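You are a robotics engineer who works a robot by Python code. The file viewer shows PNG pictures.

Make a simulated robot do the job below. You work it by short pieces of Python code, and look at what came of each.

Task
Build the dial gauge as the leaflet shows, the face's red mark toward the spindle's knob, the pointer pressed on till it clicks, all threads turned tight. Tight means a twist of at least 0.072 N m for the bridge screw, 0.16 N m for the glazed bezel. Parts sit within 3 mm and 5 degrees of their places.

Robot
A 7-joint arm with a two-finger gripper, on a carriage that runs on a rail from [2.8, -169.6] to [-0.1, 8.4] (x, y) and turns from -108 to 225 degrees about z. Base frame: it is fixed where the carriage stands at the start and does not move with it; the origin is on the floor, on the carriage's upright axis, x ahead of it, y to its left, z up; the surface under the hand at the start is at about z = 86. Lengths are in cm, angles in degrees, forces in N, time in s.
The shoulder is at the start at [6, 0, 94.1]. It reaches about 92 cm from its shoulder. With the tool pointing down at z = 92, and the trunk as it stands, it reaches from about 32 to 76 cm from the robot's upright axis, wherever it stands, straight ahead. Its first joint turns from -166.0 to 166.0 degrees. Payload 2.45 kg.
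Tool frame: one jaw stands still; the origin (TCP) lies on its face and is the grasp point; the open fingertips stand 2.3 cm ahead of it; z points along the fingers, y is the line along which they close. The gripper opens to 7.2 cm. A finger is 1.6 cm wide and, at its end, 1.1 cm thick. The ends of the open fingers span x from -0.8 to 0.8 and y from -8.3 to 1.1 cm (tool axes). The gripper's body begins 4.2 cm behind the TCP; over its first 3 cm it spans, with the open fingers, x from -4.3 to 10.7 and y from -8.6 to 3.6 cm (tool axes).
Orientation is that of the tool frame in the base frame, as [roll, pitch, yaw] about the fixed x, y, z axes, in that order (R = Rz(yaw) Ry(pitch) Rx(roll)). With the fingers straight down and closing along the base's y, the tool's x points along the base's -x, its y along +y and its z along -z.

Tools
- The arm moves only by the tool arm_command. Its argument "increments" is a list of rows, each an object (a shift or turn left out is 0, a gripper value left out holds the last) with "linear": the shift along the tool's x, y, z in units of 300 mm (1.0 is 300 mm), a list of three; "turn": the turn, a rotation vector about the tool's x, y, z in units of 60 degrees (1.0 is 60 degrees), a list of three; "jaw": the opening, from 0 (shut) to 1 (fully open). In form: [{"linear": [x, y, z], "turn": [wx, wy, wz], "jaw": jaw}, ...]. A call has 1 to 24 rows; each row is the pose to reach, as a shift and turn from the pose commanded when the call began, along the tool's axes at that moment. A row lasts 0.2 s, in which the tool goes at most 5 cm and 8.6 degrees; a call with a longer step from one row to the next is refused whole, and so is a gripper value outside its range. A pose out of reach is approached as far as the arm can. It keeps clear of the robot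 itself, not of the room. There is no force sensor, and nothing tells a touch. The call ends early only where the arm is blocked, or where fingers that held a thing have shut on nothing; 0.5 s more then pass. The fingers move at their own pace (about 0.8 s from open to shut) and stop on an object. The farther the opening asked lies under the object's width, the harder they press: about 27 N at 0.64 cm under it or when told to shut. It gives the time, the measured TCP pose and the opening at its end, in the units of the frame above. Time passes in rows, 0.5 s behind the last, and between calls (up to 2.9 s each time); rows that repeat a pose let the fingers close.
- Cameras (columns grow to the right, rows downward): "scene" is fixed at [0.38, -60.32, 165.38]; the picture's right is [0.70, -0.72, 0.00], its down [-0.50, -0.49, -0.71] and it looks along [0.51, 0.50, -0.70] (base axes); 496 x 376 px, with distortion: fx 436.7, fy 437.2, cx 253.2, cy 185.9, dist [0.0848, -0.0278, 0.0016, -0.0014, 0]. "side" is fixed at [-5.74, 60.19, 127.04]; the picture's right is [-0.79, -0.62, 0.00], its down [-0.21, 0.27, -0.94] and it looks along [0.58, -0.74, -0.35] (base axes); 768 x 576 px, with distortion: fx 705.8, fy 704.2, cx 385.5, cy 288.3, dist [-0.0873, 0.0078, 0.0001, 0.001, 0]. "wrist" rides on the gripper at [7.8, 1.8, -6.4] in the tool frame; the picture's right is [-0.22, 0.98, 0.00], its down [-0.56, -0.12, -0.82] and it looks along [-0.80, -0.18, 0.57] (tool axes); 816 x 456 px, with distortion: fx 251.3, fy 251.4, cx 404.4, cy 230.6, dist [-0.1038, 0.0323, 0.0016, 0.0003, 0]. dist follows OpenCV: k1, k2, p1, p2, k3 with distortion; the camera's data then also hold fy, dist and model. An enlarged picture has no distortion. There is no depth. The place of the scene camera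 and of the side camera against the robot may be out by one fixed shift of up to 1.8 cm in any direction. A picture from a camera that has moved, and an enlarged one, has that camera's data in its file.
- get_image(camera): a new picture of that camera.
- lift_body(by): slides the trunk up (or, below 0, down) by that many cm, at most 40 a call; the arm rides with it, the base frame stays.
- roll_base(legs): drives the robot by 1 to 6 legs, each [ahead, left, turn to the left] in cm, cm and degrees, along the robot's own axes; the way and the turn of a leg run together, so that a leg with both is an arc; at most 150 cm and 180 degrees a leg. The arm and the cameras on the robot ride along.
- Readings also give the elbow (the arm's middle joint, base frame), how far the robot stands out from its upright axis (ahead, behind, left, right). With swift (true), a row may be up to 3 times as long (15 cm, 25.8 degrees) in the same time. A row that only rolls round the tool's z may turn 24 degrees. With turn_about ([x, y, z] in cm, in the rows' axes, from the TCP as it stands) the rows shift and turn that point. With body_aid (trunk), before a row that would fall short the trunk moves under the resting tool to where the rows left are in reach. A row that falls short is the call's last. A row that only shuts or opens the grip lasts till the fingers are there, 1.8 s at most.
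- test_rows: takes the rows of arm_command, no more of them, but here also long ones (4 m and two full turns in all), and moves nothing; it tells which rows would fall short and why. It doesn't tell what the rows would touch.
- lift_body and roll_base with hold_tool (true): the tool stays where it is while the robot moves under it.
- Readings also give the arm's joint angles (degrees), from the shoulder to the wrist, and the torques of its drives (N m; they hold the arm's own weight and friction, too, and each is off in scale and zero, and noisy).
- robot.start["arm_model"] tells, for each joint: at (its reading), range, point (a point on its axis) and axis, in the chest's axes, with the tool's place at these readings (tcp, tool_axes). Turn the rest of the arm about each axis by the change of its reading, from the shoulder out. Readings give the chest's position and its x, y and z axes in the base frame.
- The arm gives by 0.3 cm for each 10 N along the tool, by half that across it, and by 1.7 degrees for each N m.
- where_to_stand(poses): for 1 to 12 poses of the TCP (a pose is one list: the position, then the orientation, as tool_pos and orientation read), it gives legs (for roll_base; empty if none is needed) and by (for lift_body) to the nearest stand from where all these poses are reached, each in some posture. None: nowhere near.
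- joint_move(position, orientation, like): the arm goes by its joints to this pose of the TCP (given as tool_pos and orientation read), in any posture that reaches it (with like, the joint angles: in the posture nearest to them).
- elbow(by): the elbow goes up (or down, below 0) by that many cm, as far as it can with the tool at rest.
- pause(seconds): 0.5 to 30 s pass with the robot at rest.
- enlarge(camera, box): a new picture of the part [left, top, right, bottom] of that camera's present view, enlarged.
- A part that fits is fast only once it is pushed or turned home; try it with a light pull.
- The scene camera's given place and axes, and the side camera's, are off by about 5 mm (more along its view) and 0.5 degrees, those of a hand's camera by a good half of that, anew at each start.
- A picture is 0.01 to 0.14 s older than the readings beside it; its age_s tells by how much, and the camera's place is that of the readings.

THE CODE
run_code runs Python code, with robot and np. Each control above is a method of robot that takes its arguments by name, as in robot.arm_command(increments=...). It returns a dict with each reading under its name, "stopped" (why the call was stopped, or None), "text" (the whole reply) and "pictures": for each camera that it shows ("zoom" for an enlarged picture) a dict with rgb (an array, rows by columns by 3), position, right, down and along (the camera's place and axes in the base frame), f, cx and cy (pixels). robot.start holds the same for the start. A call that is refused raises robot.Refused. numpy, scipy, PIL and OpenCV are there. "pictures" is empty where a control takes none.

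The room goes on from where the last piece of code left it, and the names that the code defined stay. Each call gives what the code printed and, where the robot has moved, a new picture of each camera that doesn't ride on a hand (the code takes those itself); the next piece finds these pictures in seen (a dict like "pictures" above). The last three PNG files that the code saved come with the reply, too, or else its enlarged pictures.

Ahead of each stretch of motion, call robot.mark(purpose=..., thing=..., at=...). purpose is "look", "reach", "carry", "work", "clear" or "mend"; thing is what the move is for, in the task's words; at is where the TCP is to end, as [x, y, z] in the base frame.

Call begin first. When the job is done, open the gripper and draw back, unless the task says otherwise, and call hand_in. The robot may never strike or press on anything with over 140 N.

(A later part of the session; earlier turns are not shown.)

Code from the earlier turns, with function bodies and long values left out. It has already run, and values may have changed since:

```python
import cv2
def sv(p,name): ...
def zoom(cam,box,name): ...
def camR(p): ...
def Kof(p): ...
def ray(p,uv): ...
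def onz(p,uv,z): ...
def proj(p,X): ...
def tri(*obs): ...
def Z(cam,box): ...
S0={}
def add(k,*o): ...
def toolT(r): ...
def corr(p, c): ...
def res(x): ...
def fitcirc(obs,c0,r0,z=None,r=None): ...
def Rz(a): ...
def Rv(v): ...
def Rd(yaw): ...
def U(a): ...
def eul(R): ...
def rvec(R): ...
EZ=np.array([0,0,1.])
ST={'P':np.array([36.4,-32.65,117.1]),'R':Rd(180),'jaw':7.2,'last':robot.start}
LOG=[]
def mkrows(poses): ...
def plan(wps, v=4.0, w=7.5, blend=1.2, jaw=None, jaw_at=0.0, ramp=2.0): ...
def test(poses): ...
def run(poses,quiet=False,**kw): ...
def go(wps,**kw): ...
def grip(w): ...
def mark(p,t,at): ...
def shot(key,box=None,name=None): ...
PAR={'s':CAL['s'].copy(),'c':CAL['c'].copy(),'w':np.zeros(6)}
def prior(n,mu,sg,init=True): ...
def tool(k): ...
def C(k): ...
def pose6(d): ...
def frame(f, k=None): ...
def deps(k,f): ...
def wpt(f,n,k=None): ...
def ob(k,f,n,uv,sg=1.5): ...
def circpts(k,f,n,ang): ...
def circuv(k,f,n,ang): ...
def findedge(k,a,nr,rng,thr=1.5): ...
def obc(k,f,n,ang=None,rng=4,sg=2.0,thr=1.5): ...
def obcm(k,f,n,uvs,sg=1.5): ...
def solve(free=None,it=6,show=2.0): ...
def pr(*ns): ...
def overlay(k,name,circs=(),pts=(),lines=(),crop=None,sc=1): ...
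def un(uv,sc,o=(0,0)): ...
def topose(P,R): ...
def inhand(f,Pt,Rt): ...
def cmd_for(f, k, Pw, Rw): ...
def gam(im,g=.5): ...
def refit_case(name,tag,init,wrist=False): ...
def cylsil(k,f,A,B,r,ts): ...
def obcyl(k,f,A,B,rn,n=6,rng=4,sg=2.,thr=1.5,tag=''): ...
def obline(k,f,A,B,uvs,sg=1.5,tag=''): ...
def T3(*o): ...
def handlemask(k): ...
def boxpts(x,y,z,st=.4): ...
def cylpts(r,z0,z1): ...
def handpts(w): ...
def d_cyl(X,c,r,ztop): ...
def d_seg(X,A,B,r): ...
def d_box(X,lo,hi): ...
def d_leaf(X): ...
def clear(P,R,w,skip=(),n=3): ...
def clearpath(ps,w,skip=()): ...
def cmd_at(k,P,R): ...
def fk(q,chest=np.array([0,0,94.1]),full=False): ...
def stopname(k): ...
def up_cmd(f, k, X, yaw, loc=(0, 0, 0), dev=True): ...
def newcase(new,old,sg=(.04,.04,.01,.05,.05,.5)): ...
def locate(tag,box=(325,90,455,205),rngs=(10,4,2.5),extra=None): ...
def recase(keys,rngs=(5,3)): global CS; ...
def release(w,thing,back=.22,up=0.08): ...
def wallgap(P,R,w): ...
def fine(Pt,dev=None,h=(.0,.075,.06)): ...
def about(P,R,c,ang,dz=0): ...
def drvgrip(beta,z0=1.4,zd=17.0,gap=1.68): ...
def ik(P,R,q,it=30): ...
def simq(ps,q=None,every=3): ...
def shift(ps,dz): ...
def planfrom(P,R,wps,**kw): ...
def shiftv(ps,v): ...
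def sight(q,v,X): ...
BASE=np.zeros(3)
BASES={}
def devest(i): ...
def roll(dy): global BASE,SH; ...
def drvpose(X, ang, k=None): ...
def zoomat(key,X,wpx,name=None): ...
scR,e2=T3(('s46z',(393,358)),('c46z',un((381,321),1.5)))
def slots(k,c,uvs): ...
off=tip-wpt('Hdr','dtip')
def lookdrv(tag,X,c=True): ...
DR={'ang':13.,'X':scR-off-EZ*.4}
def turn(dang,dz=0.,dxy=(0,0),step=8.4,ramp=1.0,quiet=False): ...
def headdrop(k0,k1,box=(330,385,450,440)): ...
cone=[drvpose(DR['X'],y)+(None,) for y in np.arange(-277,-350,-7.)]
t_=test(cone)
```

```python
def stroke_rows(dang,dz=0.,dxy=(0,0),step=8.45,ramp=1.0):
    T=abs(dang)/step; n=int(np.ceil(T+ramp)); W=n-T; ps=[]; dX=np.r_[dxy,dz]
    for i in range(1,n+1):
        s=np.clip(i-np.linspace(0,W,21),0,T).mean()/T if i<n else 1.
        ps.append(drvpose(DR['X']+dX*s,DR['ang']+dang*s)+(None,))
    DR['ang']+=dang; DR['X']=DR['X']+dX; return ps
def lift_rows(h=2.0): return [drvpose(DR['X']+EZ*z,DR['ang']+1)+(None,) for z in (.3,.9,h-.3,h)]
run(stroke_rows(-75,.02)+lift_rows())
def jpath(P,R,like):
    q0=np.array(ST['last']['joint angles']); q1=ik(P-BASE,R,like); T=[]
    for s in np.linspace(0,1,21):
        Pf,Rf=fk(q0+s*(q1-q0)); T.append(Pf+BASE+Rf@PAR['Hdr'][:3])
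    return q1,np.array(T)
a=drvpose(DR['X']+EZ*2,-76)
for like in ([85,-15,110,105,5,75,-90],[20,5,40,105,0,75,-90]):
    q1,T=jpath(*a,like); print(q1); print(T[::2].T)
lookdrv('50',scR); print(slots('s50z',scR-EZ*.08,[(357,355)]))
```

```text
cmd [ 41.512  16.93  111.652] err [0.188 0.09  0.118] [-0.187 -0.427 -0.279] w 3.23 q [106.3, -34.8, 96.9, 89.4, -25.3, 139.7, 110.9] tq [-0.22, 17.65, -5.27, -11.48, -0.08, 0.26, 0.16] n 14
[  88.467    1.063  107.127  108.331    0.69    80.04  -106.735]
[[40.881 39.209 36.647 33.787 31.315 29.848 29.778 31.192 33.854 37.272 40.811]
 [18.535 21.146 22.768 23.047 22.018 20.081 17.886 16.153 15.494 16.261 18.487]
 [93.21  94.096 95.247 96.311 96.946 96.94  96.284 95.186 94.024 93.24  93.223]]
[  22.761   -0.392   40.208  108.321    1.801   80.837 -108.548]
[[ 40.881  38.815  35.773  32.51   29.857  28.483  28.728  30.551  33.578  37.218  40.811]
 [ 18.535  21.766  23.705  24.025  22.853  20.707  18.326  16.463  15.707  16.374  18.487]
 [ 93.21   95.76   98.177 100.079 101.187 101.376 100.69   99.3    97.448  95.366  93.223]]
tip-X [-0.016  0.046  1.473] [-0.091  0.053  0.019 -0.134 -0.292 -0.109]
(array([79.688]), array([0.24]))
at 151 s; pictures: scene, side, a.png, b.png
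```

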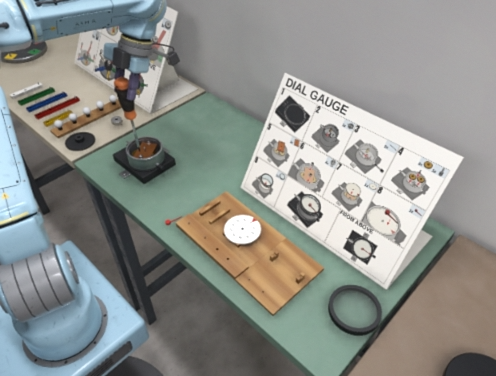

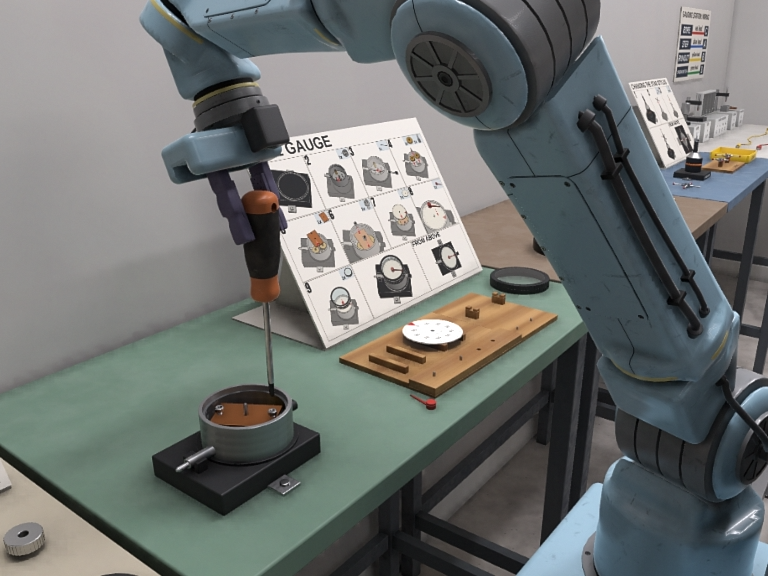

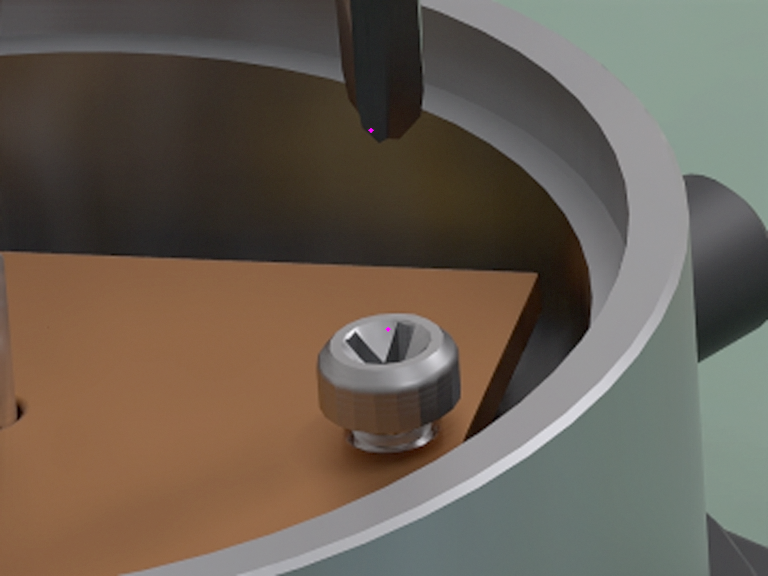

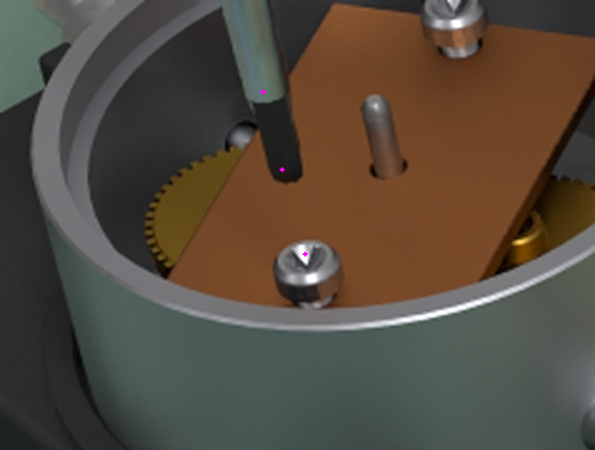

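```python
ROFF=np.array([.11,.03,0])
def jmove(P,R,like):
    r=robot.joint_move(position=[float(v) for v in P+ROFF],orientation=[float(v) for v in eul(R)],like=[float(v) for v in like])
    ST['P'],ST['R'],ST['last']=P.copy(),R.copy(),r; LOG.append((P.copy(),R.copy(),{k:v for k,v in r.items() if k!='pictures'})); BASES[len(LOG)-1]=BASE.copy()
    Pr,Rr=toolT(r); print('jmove',r['clock'],r['stopped'],'err',Pr-P,rvec(Rr@R.T),'w',r['gripper_width'],'q',r['joint angles'])
    if r['stopped']: raise RuntimeError(r['text'])
QL=[85,-8,104,108,3,79,-104]
DR['ang']=-76.
jmove(*drvpose(DR['X']+EZ*1.8,-76),QL)
lookdrv('51',scR)
```

```text
Traceback (most recent call last):
  File "code86", line 10, in <module>
    jmove(*drvpose(DR['X']+EZ*1.8,-76),QL)
    ~~~~~^^^^^^^^^^^^^^^^^^^^^^^^^^^^^^^^^
  File "code86", line 4, in jmove
    r=robot.joint_move(position=[float(v) for v in P+ROFF],orientation=[float(v) for v in eul(R)],like=[float(v) for v in like])
Refused: it found no way there; nothing moved
at 151 s; pictures: scene, side
```

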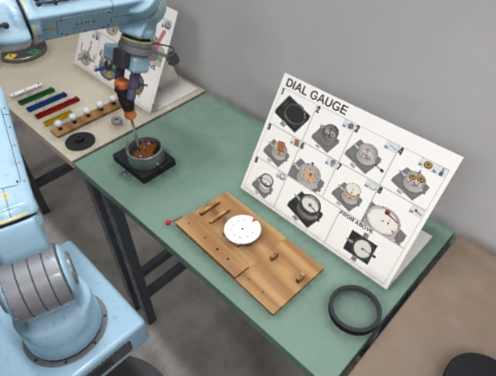

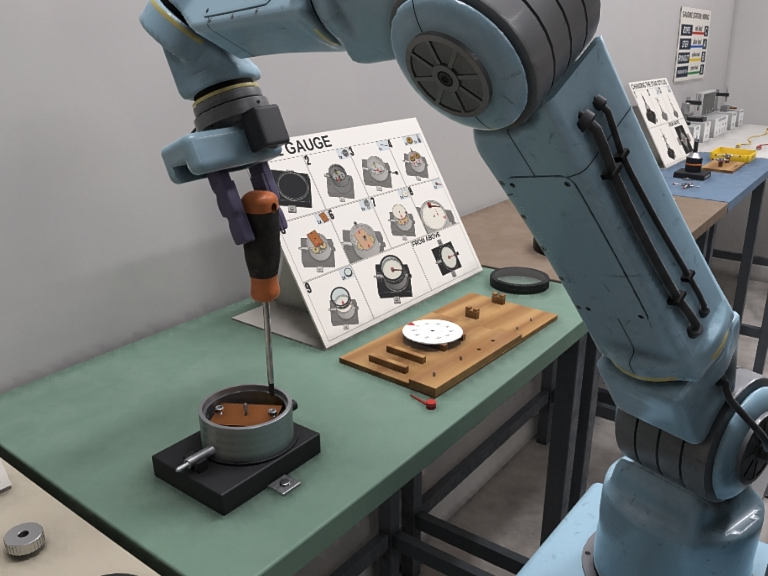

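```python
def mkrows(poses):
    rows=[]; prev=np.zeros(3)
    for P,R,j in poses:
        v=rvec(ST['R'].T@R); n=np.linalg.norm(v)
        if np.linalg.norm(prev)>120:
            u=v/n if n>.5 else prev/np.linalg.norm(prev)
            v=min([v+360*k*u for k in(-2,-1,0,1,2)],key=lambda c:np.linalg.norm(c-prev))
        prev=v
        d={'linear':[float(x) for x in ST['R'].T@(P-ST['P'])/30],'turn':[float(x) for x in v/60]}
        if j is not None: d['jaw']=float(np.clip(j/7.2,0,1))
        rows.append(d)
    return rows
DR['ang']=-346.
cone=[drvpose(DR['X']+EZ*2,y)+(None,) for y in np.arange(-331,15,15.)]; print(test(cone)); _=simq(cone,every=3)
```

```text
every row is in reach
0 [ 41.9  17.2 111.7] [107. -33. 102.  88. -29. 135. 104.]
3 [ 42.5  18.3 111.7] [102. -27. 112.  88. -33. 117.  85.]
6 [ 42.1  19.6 111.7] [ 93. -17. 118.  96. -37.  94.  70.]
9 [ 41.   20.2 111.7] [ 87.  -2. 124. 106. -42.  74.  51.]
12 [ 39.7  19.8 111.7] [ 81.  11. 124. 114. -39.  61.  16.]
15 [ 39.1  18.7 111.7] [ 65.  27. 113. 113. -39.  66. -28.]
18 [ 39.5  17.4 111.7] [ 50.  42. 109. 106. -48.  88. -73.]
21 [ 40.6  16.8 111.7] [  36.   48.  104.   95.  -63.  117. -124.]
23 [ 41.5  16.9 111.7] [  29.   47.   98.   90.  -76.  135. -164.]
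at 151 s; pictures: scene, side
```

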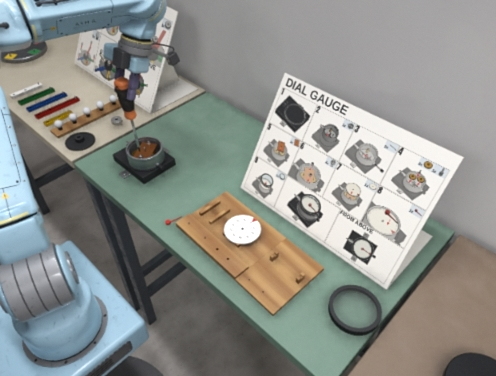

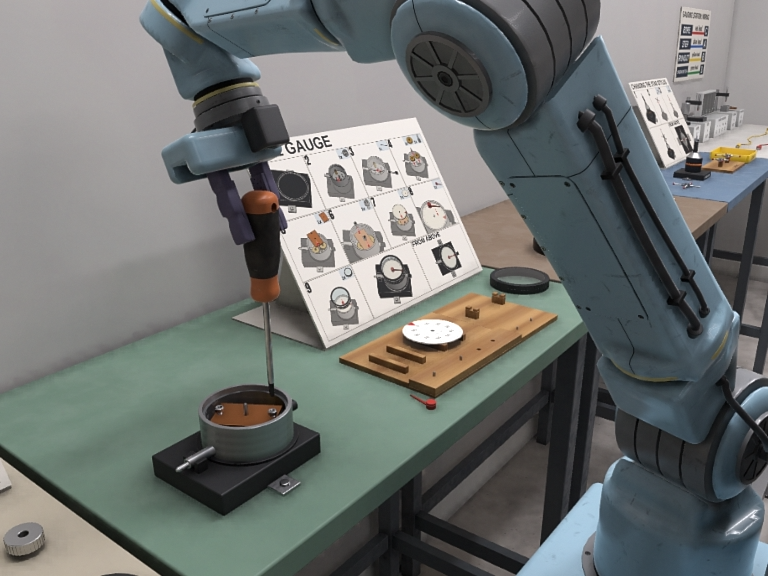

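```python
def back_rows(dang,X0,X1,step=8.5):
    T=abs(dang)/step; n=int(np.ceil(T+1.2)); W=n-T; ps=[]
    for i in range(1,n+1):
        s=np.clip(i-np.linspace(0,W,21),0,T).mean()/T if i<n else 1.
        u=np.clip(s*1.5,0,1); zf=np.clip((s-.85)/.15,0,1); X=X0+(X1-X0)*[u,u,zf]
        ps.append(drvpose(X,DR['ang']+dang*s)+(None,))
    DR['ang']+=dang; return ps
head=scR-EZ*.083
run(back_rows(359,DR['X']+EZ*2,head-off+EZ*.55))
lookdrv('51',head)
```

```text
cmd [ 39.696  19.806 111.652] err [ 0.094  0.124 -0.032] [ 0.083 -0.384 -0.298] w 3.23 q [76.0, 12.0, 119.9, 113.6, -40.9, 61.1, 16.9] tq [-0.5, -0.8, 4.99, -13.97, -0.45, -0.44, 0.21] n 24
cmd [ 41.485  16.948 110.629] err [0.185 0.022 0.121] [ 0.075 -0.308 -0.597] w 3.23 q [28.5, 48.0, 98.3, 90.7, -74.7, 132.6, -160.2] tq [-0.08, -20.09, 13.45, -8.81, 0.36, 0.14, 0.23] n 20
tip-X [0.006 0.117 0.637] [-0.035  0.027  0.116  0.064 -0.167 -0.327]
at 161 s; pictures: scene, side, a.png, b.png
```

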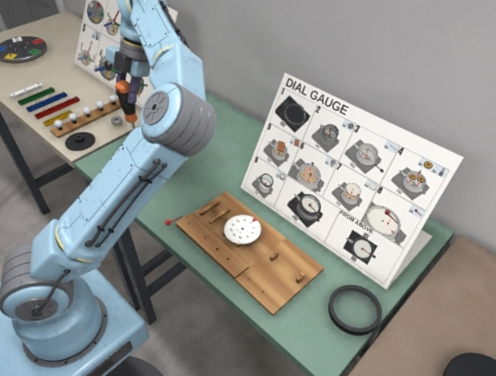

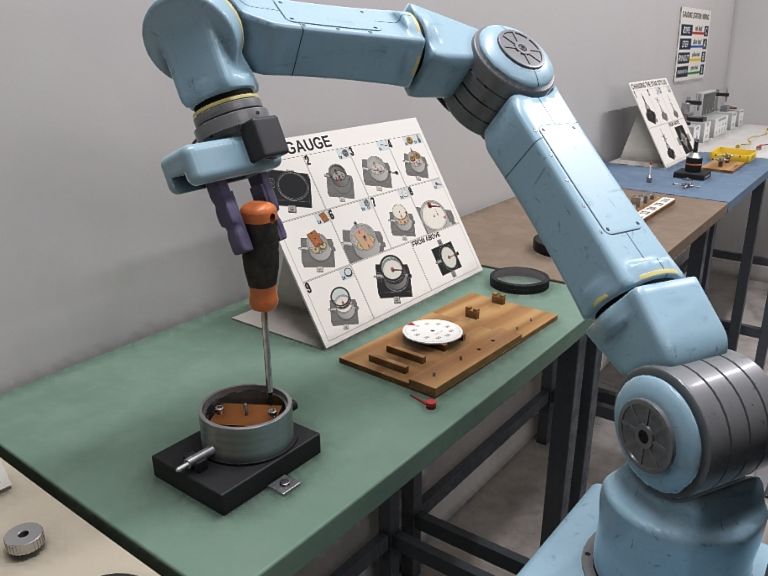

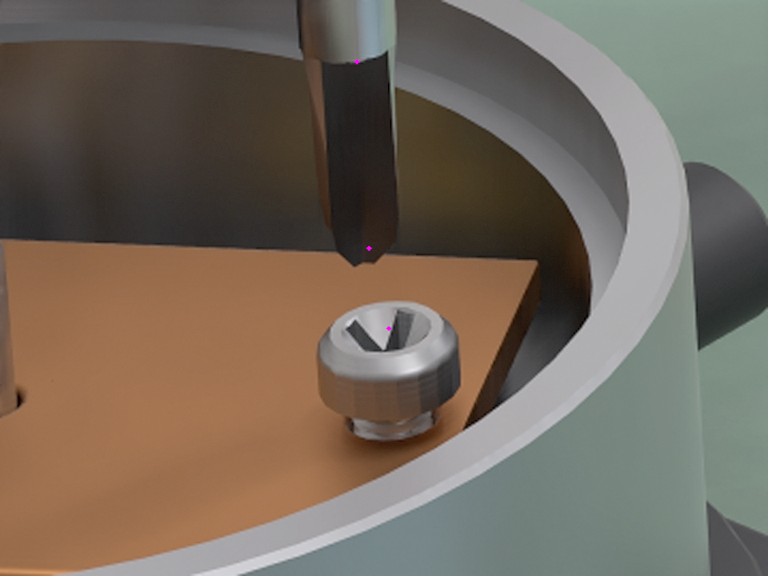

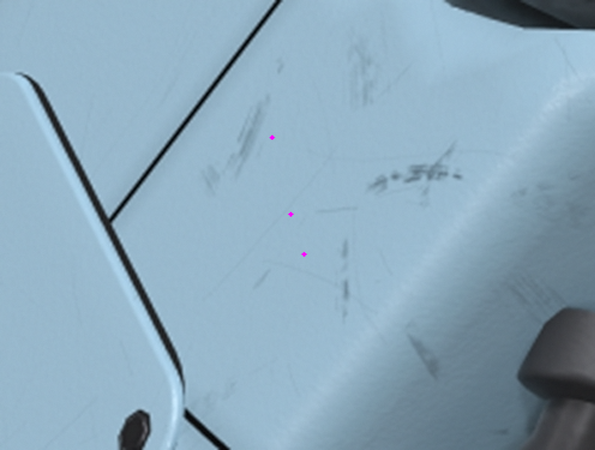

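```python
t50,_=T3(('s50z',(386,137)),('c50z',un((287,177),1.2))); print(t50-wpt('Hdr','dtip','s50z'),t50-scR)
shot('w51',[300,0,440,290]); zoomat('c51h',wpt('Hdr',(0,0,11)),50)
def wshift(k0,k1):
    a=S0[k0]['rgb'].astype(np.float32); b=S0[k1]['rgb'].astype(np.float32); out=[]
    for y0,y1 in((100,190),(350,440)):
        c=[]
        for im in(a,b):
            s=im[y0:y1,340:480]; m=(s[...,0]>1.6*s[...,1])&(s[...,0]>30); yy,xx=np.nonzero(m); c.append(np.array([xx.mean(),yy.mean(),m.sum()]))
        out.append(c[1]-c[0])
    return out
print(wshift('w45','w51'))
overlay('c51h','b.png',[('Hdr','dr1')],lines=[('Hdr',(0,0,0),(0,0,10))],sc=1.6); _=overlay('s51','c.png',[('Hdr','dr1')],lines=[('Hdr',(0,0,0),(0,0,10))])
```

```text
[-0.012 -0.105 -0.083] [-0.028 -0.059  1.39 ]
[array([   0.112,   -1.096, -138.   ]), array([  -1.222,   -0.355, -274.   ])]
at 161 s; pictures: b.png, c.png
```

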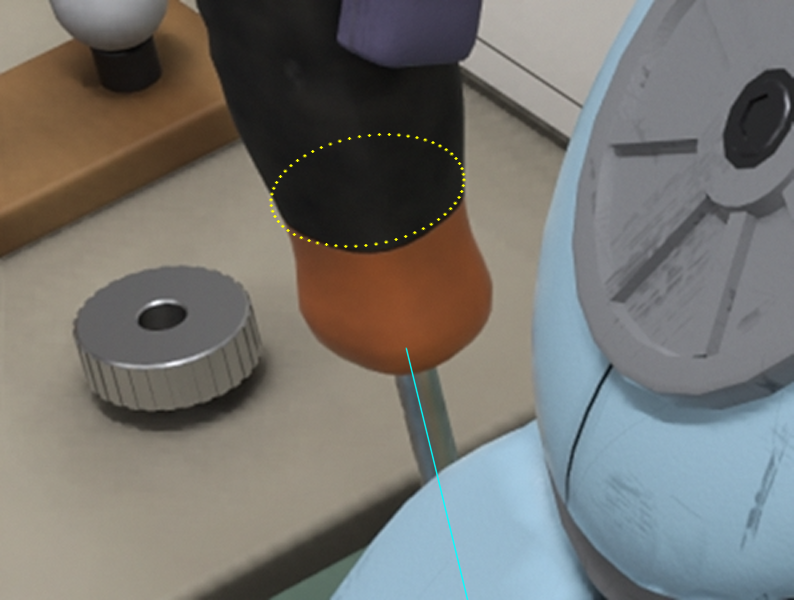

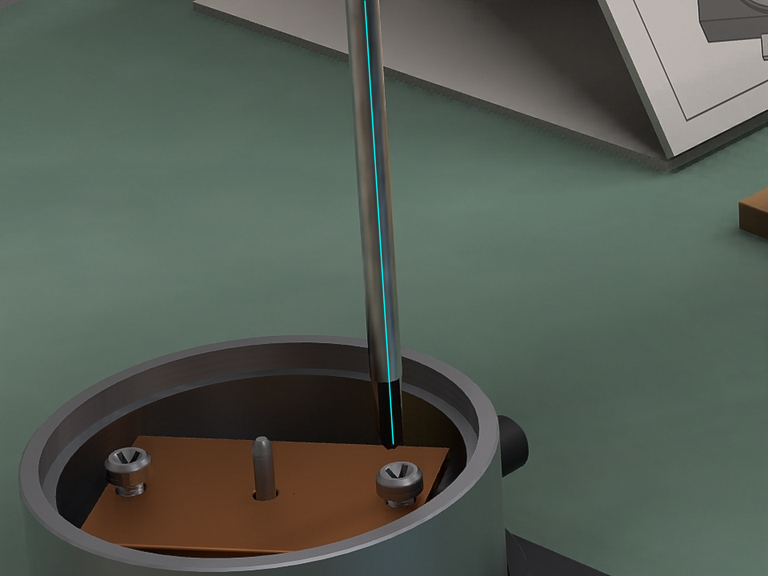

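```python
cx=np.array([-.08,-.115,0])
DR['X']=head-off+cx-EZ*.36
run([drvpose(DR['X']+EZ*z,13)+(None,) for z in(.7,.5,.3,.12,0)])
lookdrv('52',head,c=False); import shutil; shutil.copy('a.png','c.png')
```

```text
cmd [ 41.405  16.833 109.719] err [0.115 0.017 0.151] [ 0.167 -0.303 -0.637] w 3.23 q [28.8, 49.5, 99.2, 92.4, -74.9, 131.1, -158.0] tq [-0.46, -20.11, 12.35, -7.66, 0.1, -0.06, 0.28] n 5
tip-X [-0.09   0.034 -0.31 ] [-0.065  0.043  0.078  0.116 -0.21  -0.33 ]
at 162 s; pictures: scene, side, a.png, c.png
```

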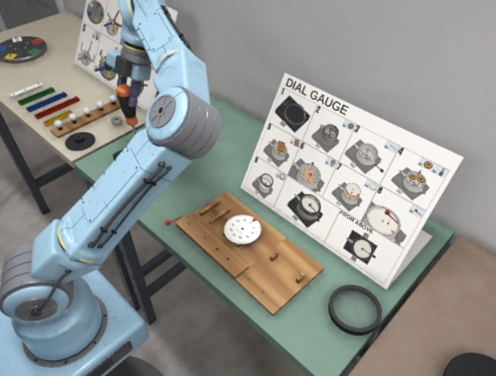

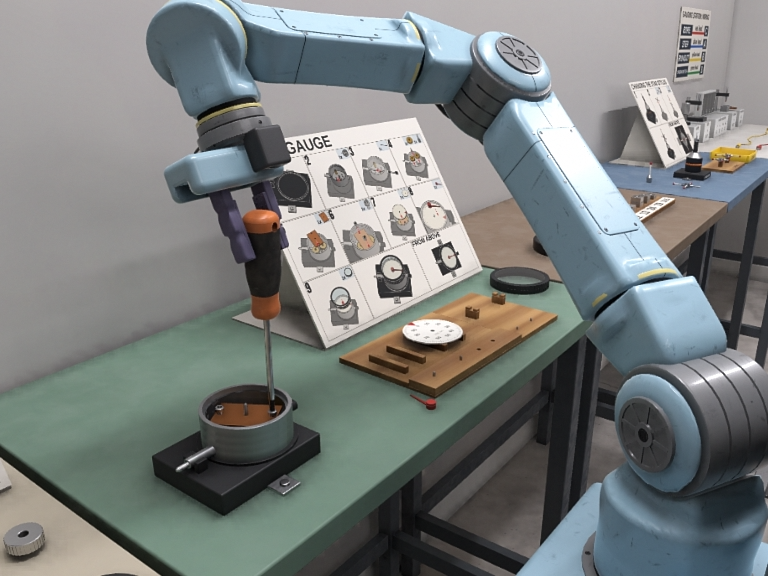

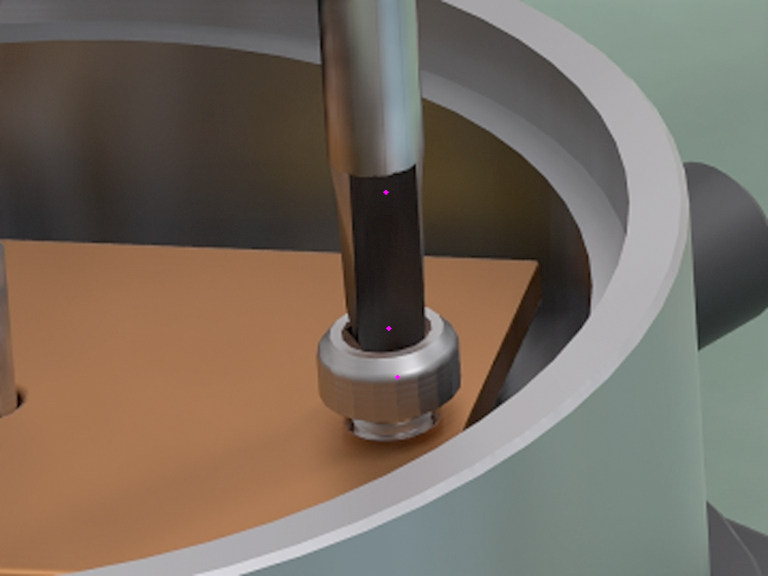

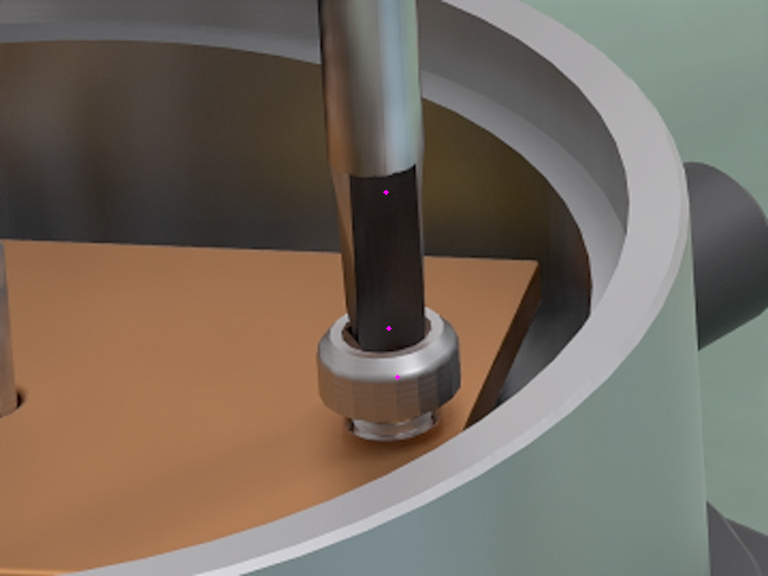

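```python
run(stroke_rows(-360,-.11,(.06,.08))+lift_rows(1.6))
head=head-EZ*.082
lookdrv('53',head,c=False); shutil.copy('a.png','c.png')
DR['ang']+=1
run(back_rows(359,DR['X']+EZ*1.6,head-off+cx+EZ*.55))
lookdrv('54',head,c=False); zoomat('c54h',wpt('Hdr',(0,0,11)),50); _=overlay('c54h','b.png',[('Hdr','dr1')],lines=[('Hdr',(0,0,0),(0,0,10))],sc=1.6)
```

```text
cmd [ 40.575  20.144 109.659] err [0.155 0.156 0.191] [-0.398 -0.611 -0.578] w 3.23 q [76.9, -0.2, 115.8, 111.4, -40.9, 65.6, 46.0] tq [-1.65, 4.78, 1.09, -10.96, -0.16, -0.39, 0.24] n 24
cmd [ 41.492  16.925 111.209] err [0.108 0.075 0.001] [-0.286 -0.333 -0.339] w 3.23 q [105.9, -37.4, 93.6, 90.1, -25.2, 141.6, 106.6] tq [-1.37, 18.55, -5.93, -10.86, -0.12, 0.17, 0.14] n 24
tip-X [-0.094 -0.08   1.193] [-0.126 -0.041  0.018 -0.223 -0.211 -0.215]
cmd [ 39.627  19.711 111.209] err [ 0.093  0.039 -0.049] [-0.139 -0.574 -0.518] w 3.23 q [74.3, 13.0, 119.0, 114.4, -42.8, 60.9, 18.8] tq [-0.4, -1.06, 5.31, -14.04, -0.42, -0.47, 0.26] n 24
cmd [ 41.405  16.833 110.547] err [0.125 0.017 0.023] [-0.102 -0.418 -0.218] w 3.23 q [28.8, 48.4, 98.9, 91.5, -75.2, 132.5, -159.8] tq [-1.63, -21.0, 12.27, -9.65, 0.24, 0.28, 0.15] n 20
tip-X [-0.103 -0.085  0.484] [-0.104 -0.01  -0.032 -0.081 -0.309 -0.092]
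at 182 s; pictures: scene, side, c.png, a.png, b.png
```

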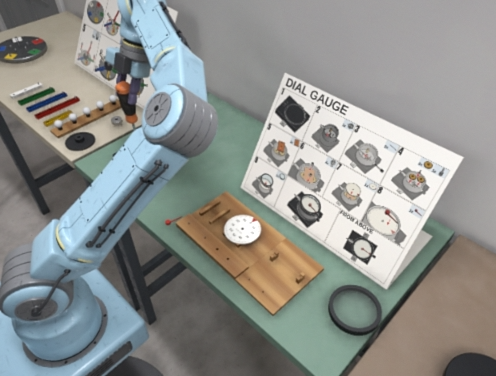

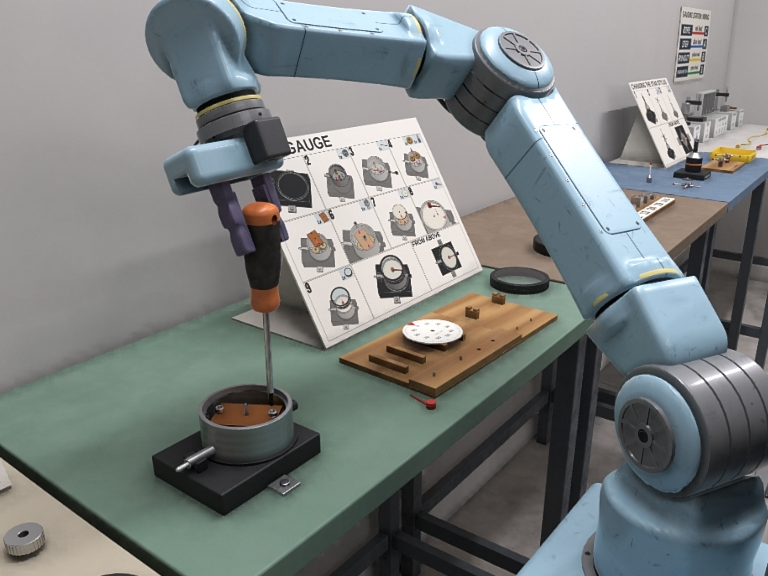

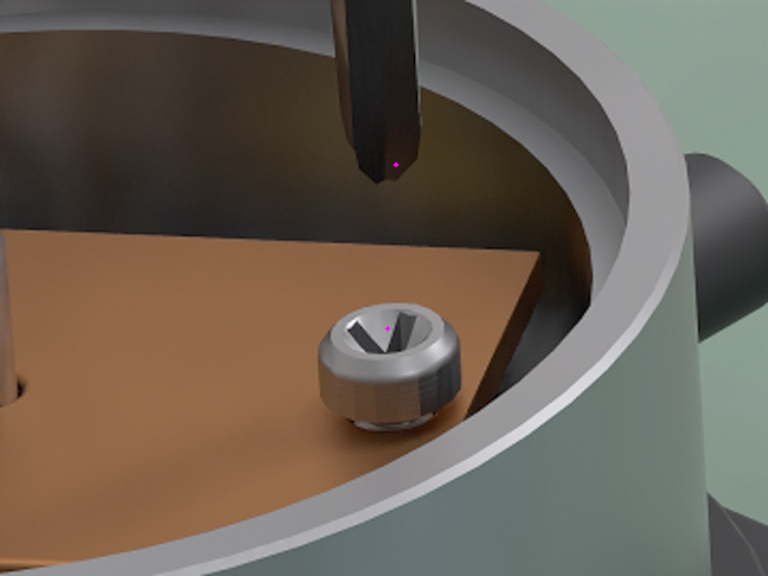

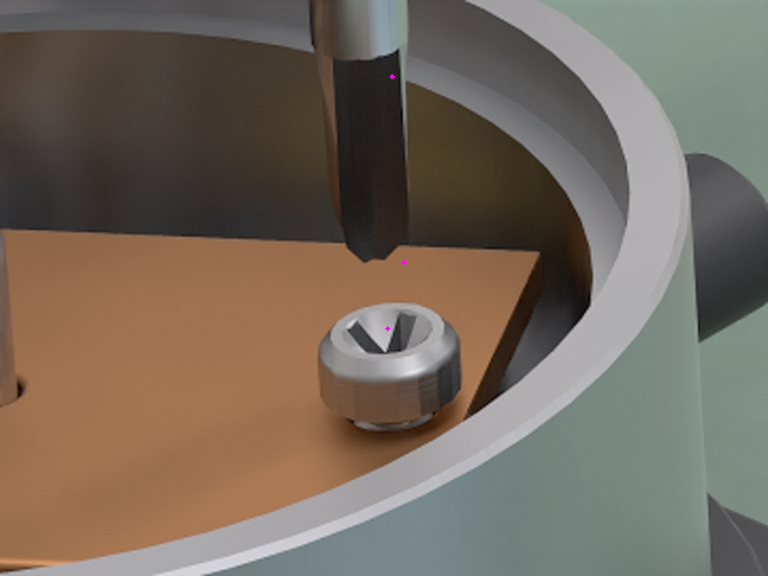

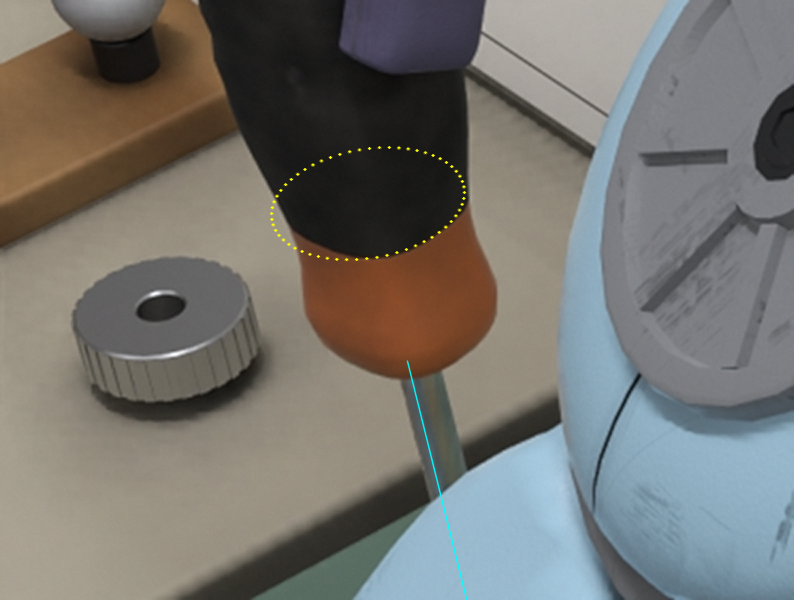

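```python
cx=cx+[-.06,-.03,0]
DR['X']=head-off+cx-EZ*.36
ps=[drvpose(DR['X']+EZ*z,13)+(None,) for z in(.7,.5,.3,.12,0)]+stroke_rows(-150,-.04,(.07,.07))
run(ps)
lookdrv('55',head,c=False); shutil.copy('a.png','c.png'); shot('w55',[300,0,440,290])
ps=stroke_rows(-70,-.015,(.03,.03)); ps[0]=ps[0][:2]+(3.03,)
run(ps)
lookdrv('56',head,c=False); shot('w56',[300,0,440,290],'b.png'); print(wshift('w55','w56'))
```

```text
cmd [ 39.372  19.465 109.597] err [0.128 0.075 0.233] [ 0.218 -0.441 -0.598] w 3.22 q [67.7, 18.5, 114.6, 117.1, -44.3, 58.1, 10.8] tq [-0.29, -4.82, 5.45, -11.33, -0.38, -0.32, 0.15] n 24
tip-X [-0.052  0.101 -0.247] [-0.062  0.075  0.176  0.136 -0.333 -0.328]
cmd [ 41.263  20.108 109.582] err [0.167 0.022 0.078] [-0.302 -0.759 -0.777] w 3.25 q [79.9, -9.9, 112.1, 106.6, -35.6, 73.1, 56.4] tq [-1.65, 7.25, -0.42, -11.44, -0.28, -0.04, 0.25] n 10
tip-X [-0.025 -0.026 -0.372] [-0.101  0.021  0.069 -0.222 -0.471 -0.481]
[array([ -1.036,   0.906, -70.   ]), array([ 4.444,  1.885, 14.   ])]
at 190 s; pictures: scene, side, c.png, a.png, b.png
```

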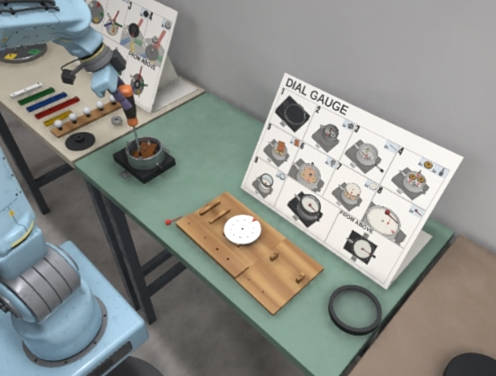

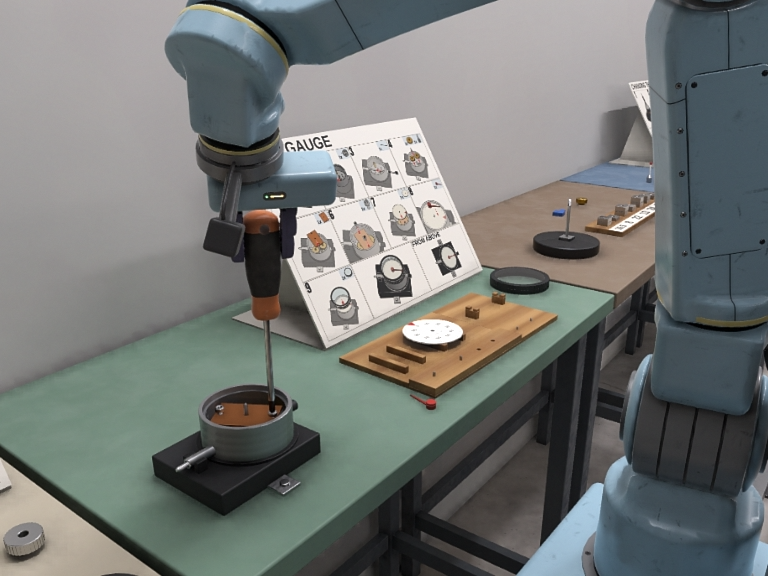

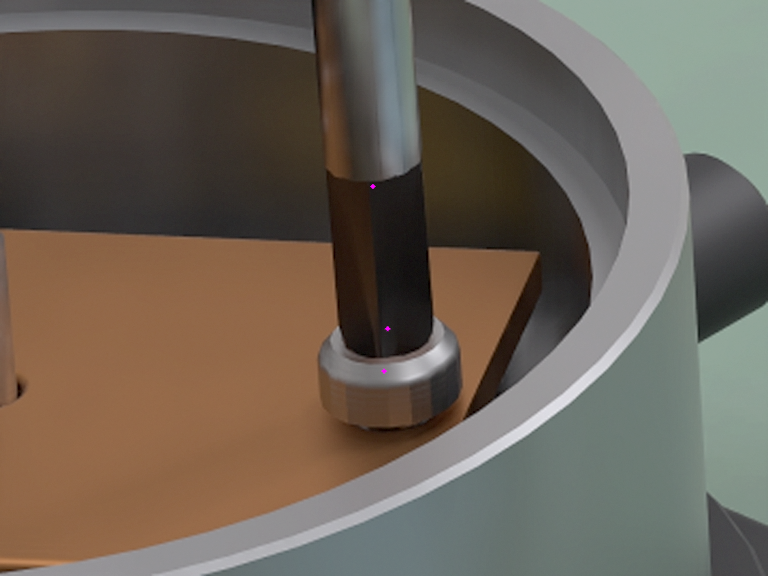

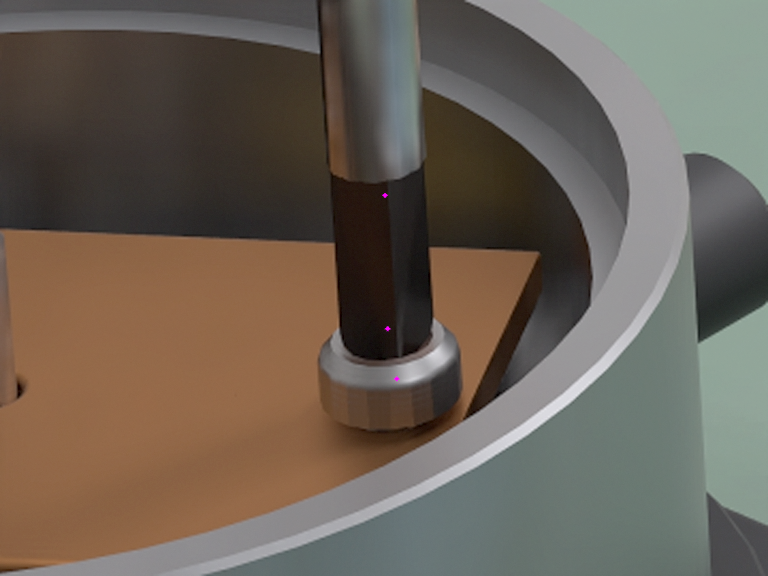

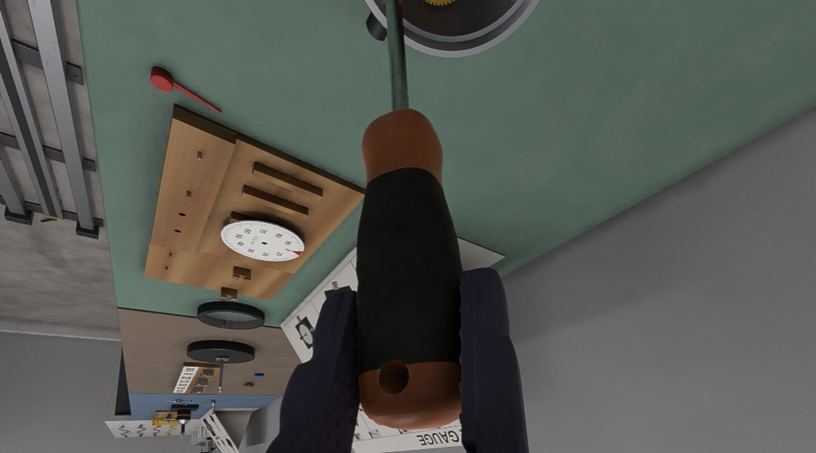

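```python
def holepos(k):
    im=cv2.GaussianBlur(S0[k]['rgb'].astype(np.float32),(0,0),1)[380:398,365:455,0]; m=im<.62*np.median(im); n,l,st,c=cv2.connectedComponentsWithStats(m.astype(np.uint8)); i=1+st[1:,4].argmax(); return c[i]+[365,380]
cnt=[56]
def tstep(d,dz=None,dxy=(0,0)):
    r=run(stroke_rows(d,d/360*.082 if dz is None else dz,dxy)); cnt[0]+=1; t=str(cnt[0])
    lookdrv(t,head,c=False); shot('w'+t,[300,0,440,290],'b.png'); print('ang',DR['ang'],'hole',holepos('w'+t),'j7',r['joint torques'][6])
print(holepos('w55'),holepos('w56'))
tstep(-65,-.03)
```

```text
[450.248 389.188] [396.25  384.163]
cmd [ 42.461  18.717 109.552] err [0.169 0.053 0.148] [-0.053 -0.305 -0.638] w 3.25 q [95.9, -30.6, 104.9, 92.6, -26.3, 106.3, 76.6] tq [-1.27, 14.28, -4.64, -9.89, -0.22, -0.46, 0.41] n 9
tip-X [-0.041  0.003 -0.379] [-0.049  0.011  0.101 -0.125 -0.219 -0.395]
ang -272.0 hole [400.096 385.12 ] j7 0.41
at 192 s; pictures: scene, side, a.png, b.png
```

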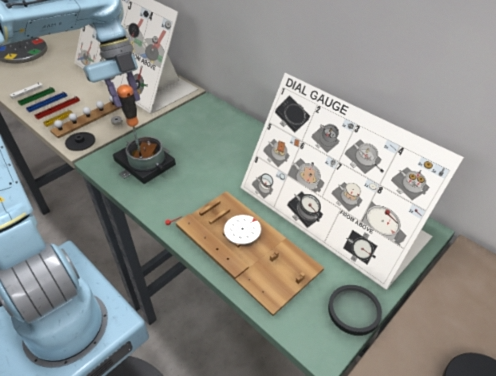

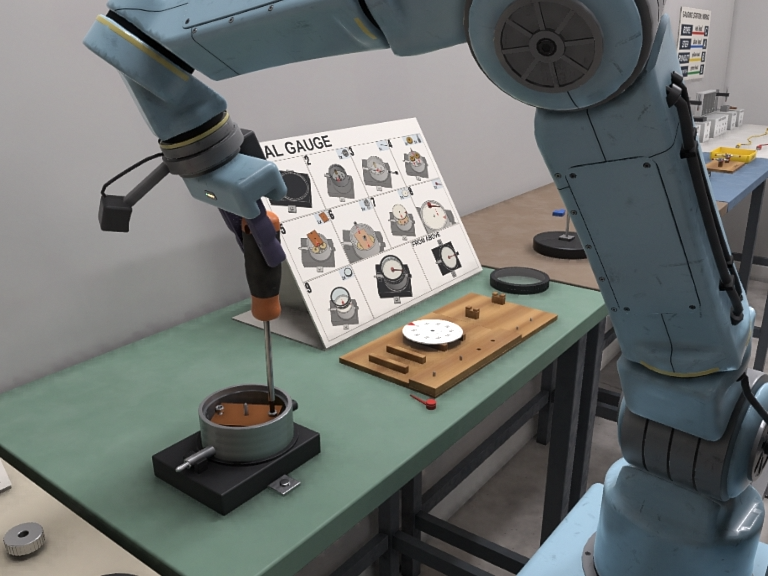

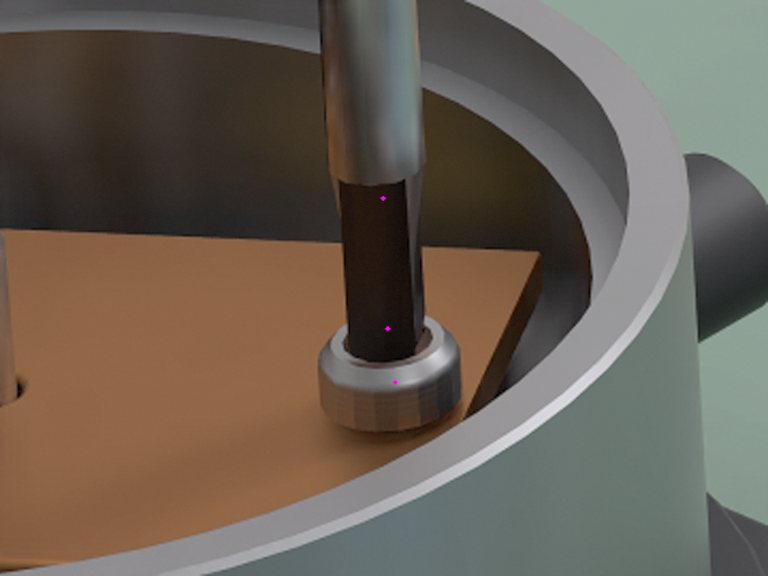

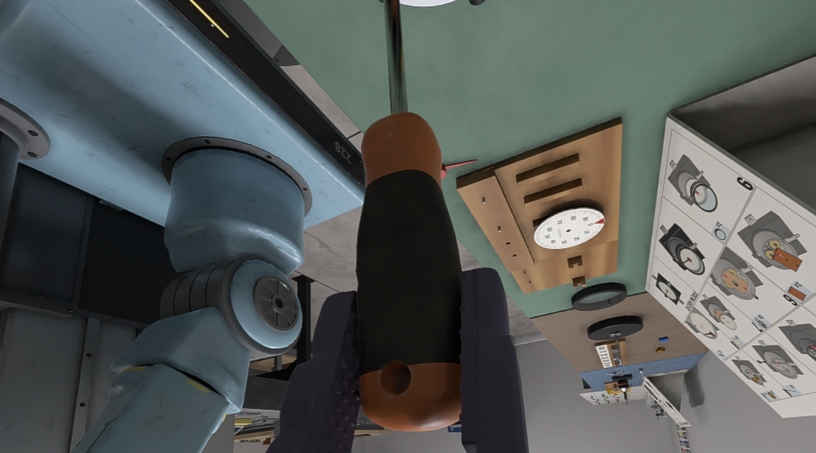

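```python
tstep(-30,-.03)
```

```text
cmd [ 42.357  17.839 109.522] err [0.133 0.041 0.198] [ 0.024 -0.439 -0.739] w 3.25 q [101.6, -35.6, 100.7, 90.0, -24.9, 121.8, 87.0] tq [-1.99, 15.42, -5.08, -8.8, -0.1, -0.2, 0.33] n 5
tip-X [-0.068  0.075 -0.415] [-0.1    0.04   0.096  0.01  -0.278 -0.4  ]
ang -302.0 hole [400.674 385.064] j7 0.33
at 193 s; pictures: scene, side, a.png, b.png
```

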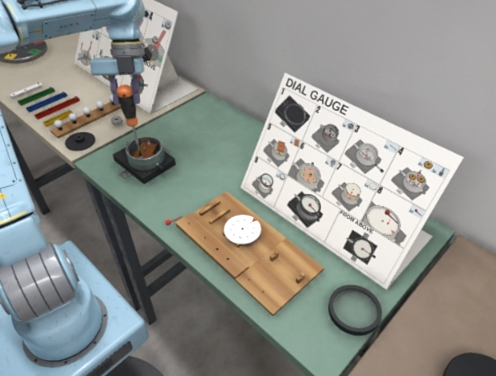

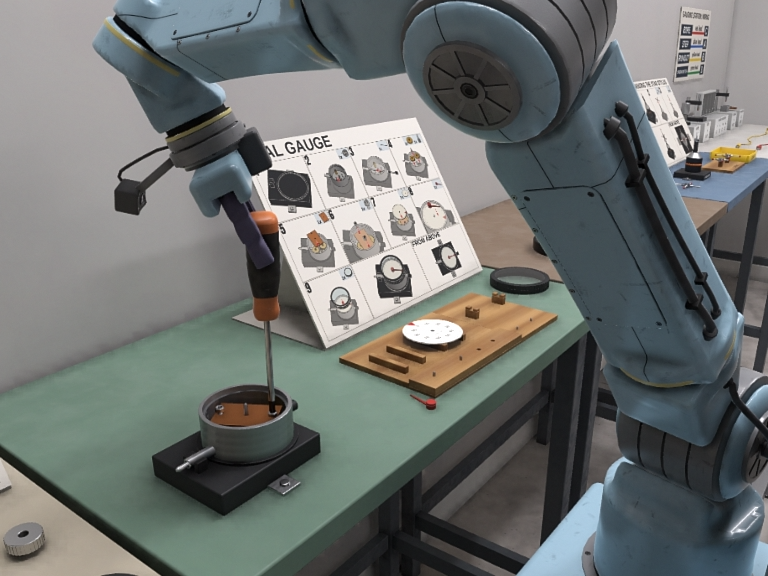

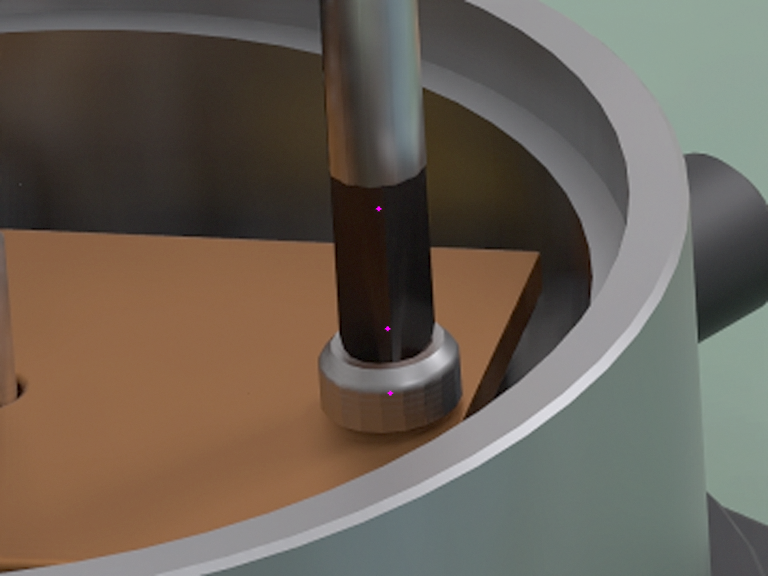

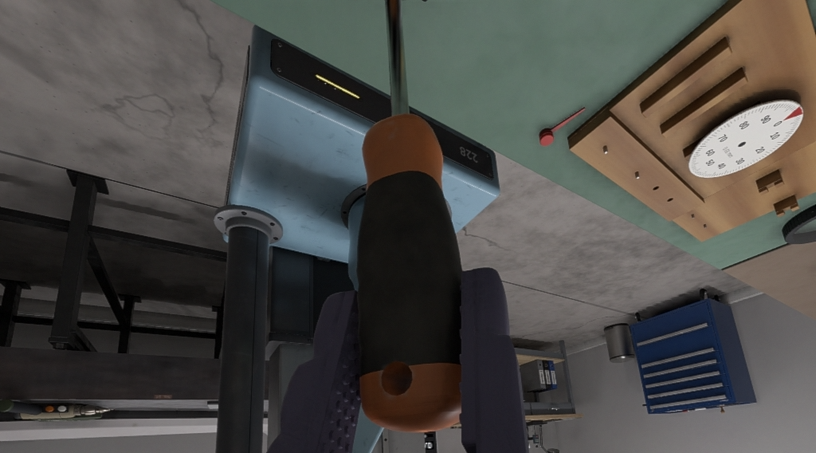

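```python
tstep(-42,-.03)
```

```text
cmd [ 41.526  16.94  109.492] err [0.254 0.02  0.108] [-0.103 -0.224 -0.718] w 3.25 q [105.8, -39.7, 92.7, 92.0, -21.9, 138.9, 105.0] tq [-1.78, 16.08, -5.96, -8.51, -0.18, -0.11, 0.31] n 6
tip-X [ 0.014  0.027 -0.439] [ 0.011  0.016  0.099 -0.048 -0.164 -0.467]
ang -344.0 hole [398.891 385.743] j7 0.31
at 195 s; pictures: scene, side, a.png, b.png
```

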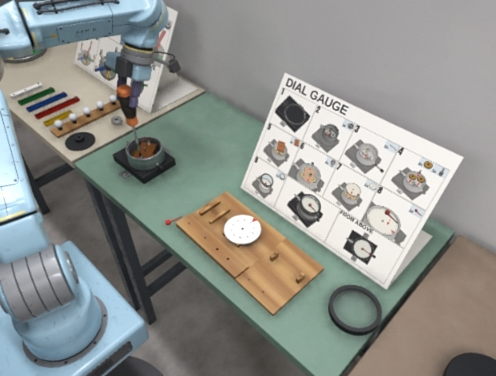

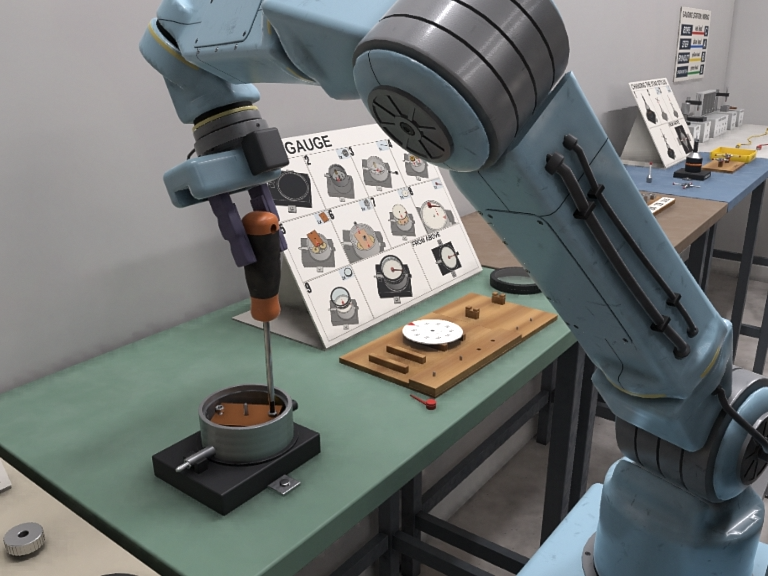

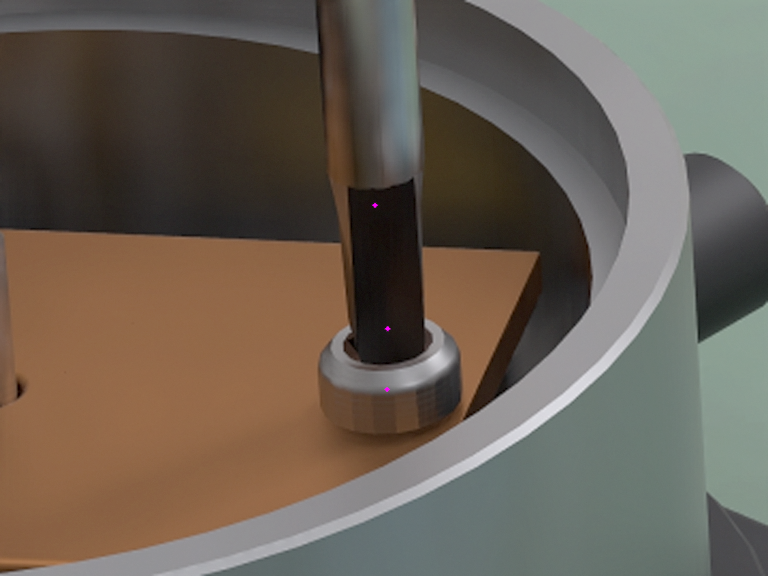

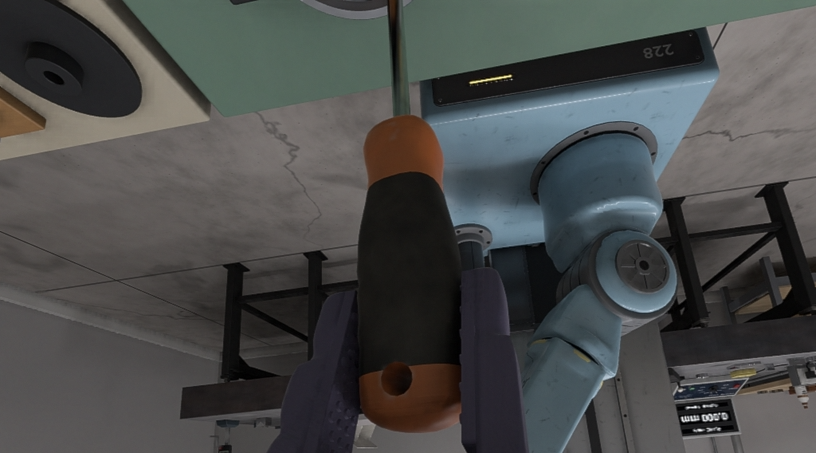

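```python
print(test([drvpose(DR['X'],y)+(None,) for y in np.arange(-350,-440,-6.)]))
tstep(-48,-.03)
```

```text
every row is in reach
cmd [ 40.138  16.886 109.462] err [ 0.212 -0.096  0.128] [ 0.108 -0.38  -0.316] w 3.18 q [103.6, -44.7, 77.9, 101.7, -11.3, 147.8, 132.5] tq [-0.74, 15.01, -6.44, -8.35, -0.03, 0.02, 0.24] n 7
tip-X [-0.009 -0.088 -0.438] [-0.043 -0.129  0.12   0.07  -0.28  -0.2  ]
ang -392.0 hole [398.562 385.702] j7 0.24
at 197 s; pictures: scene, side, a.png, b.png
```

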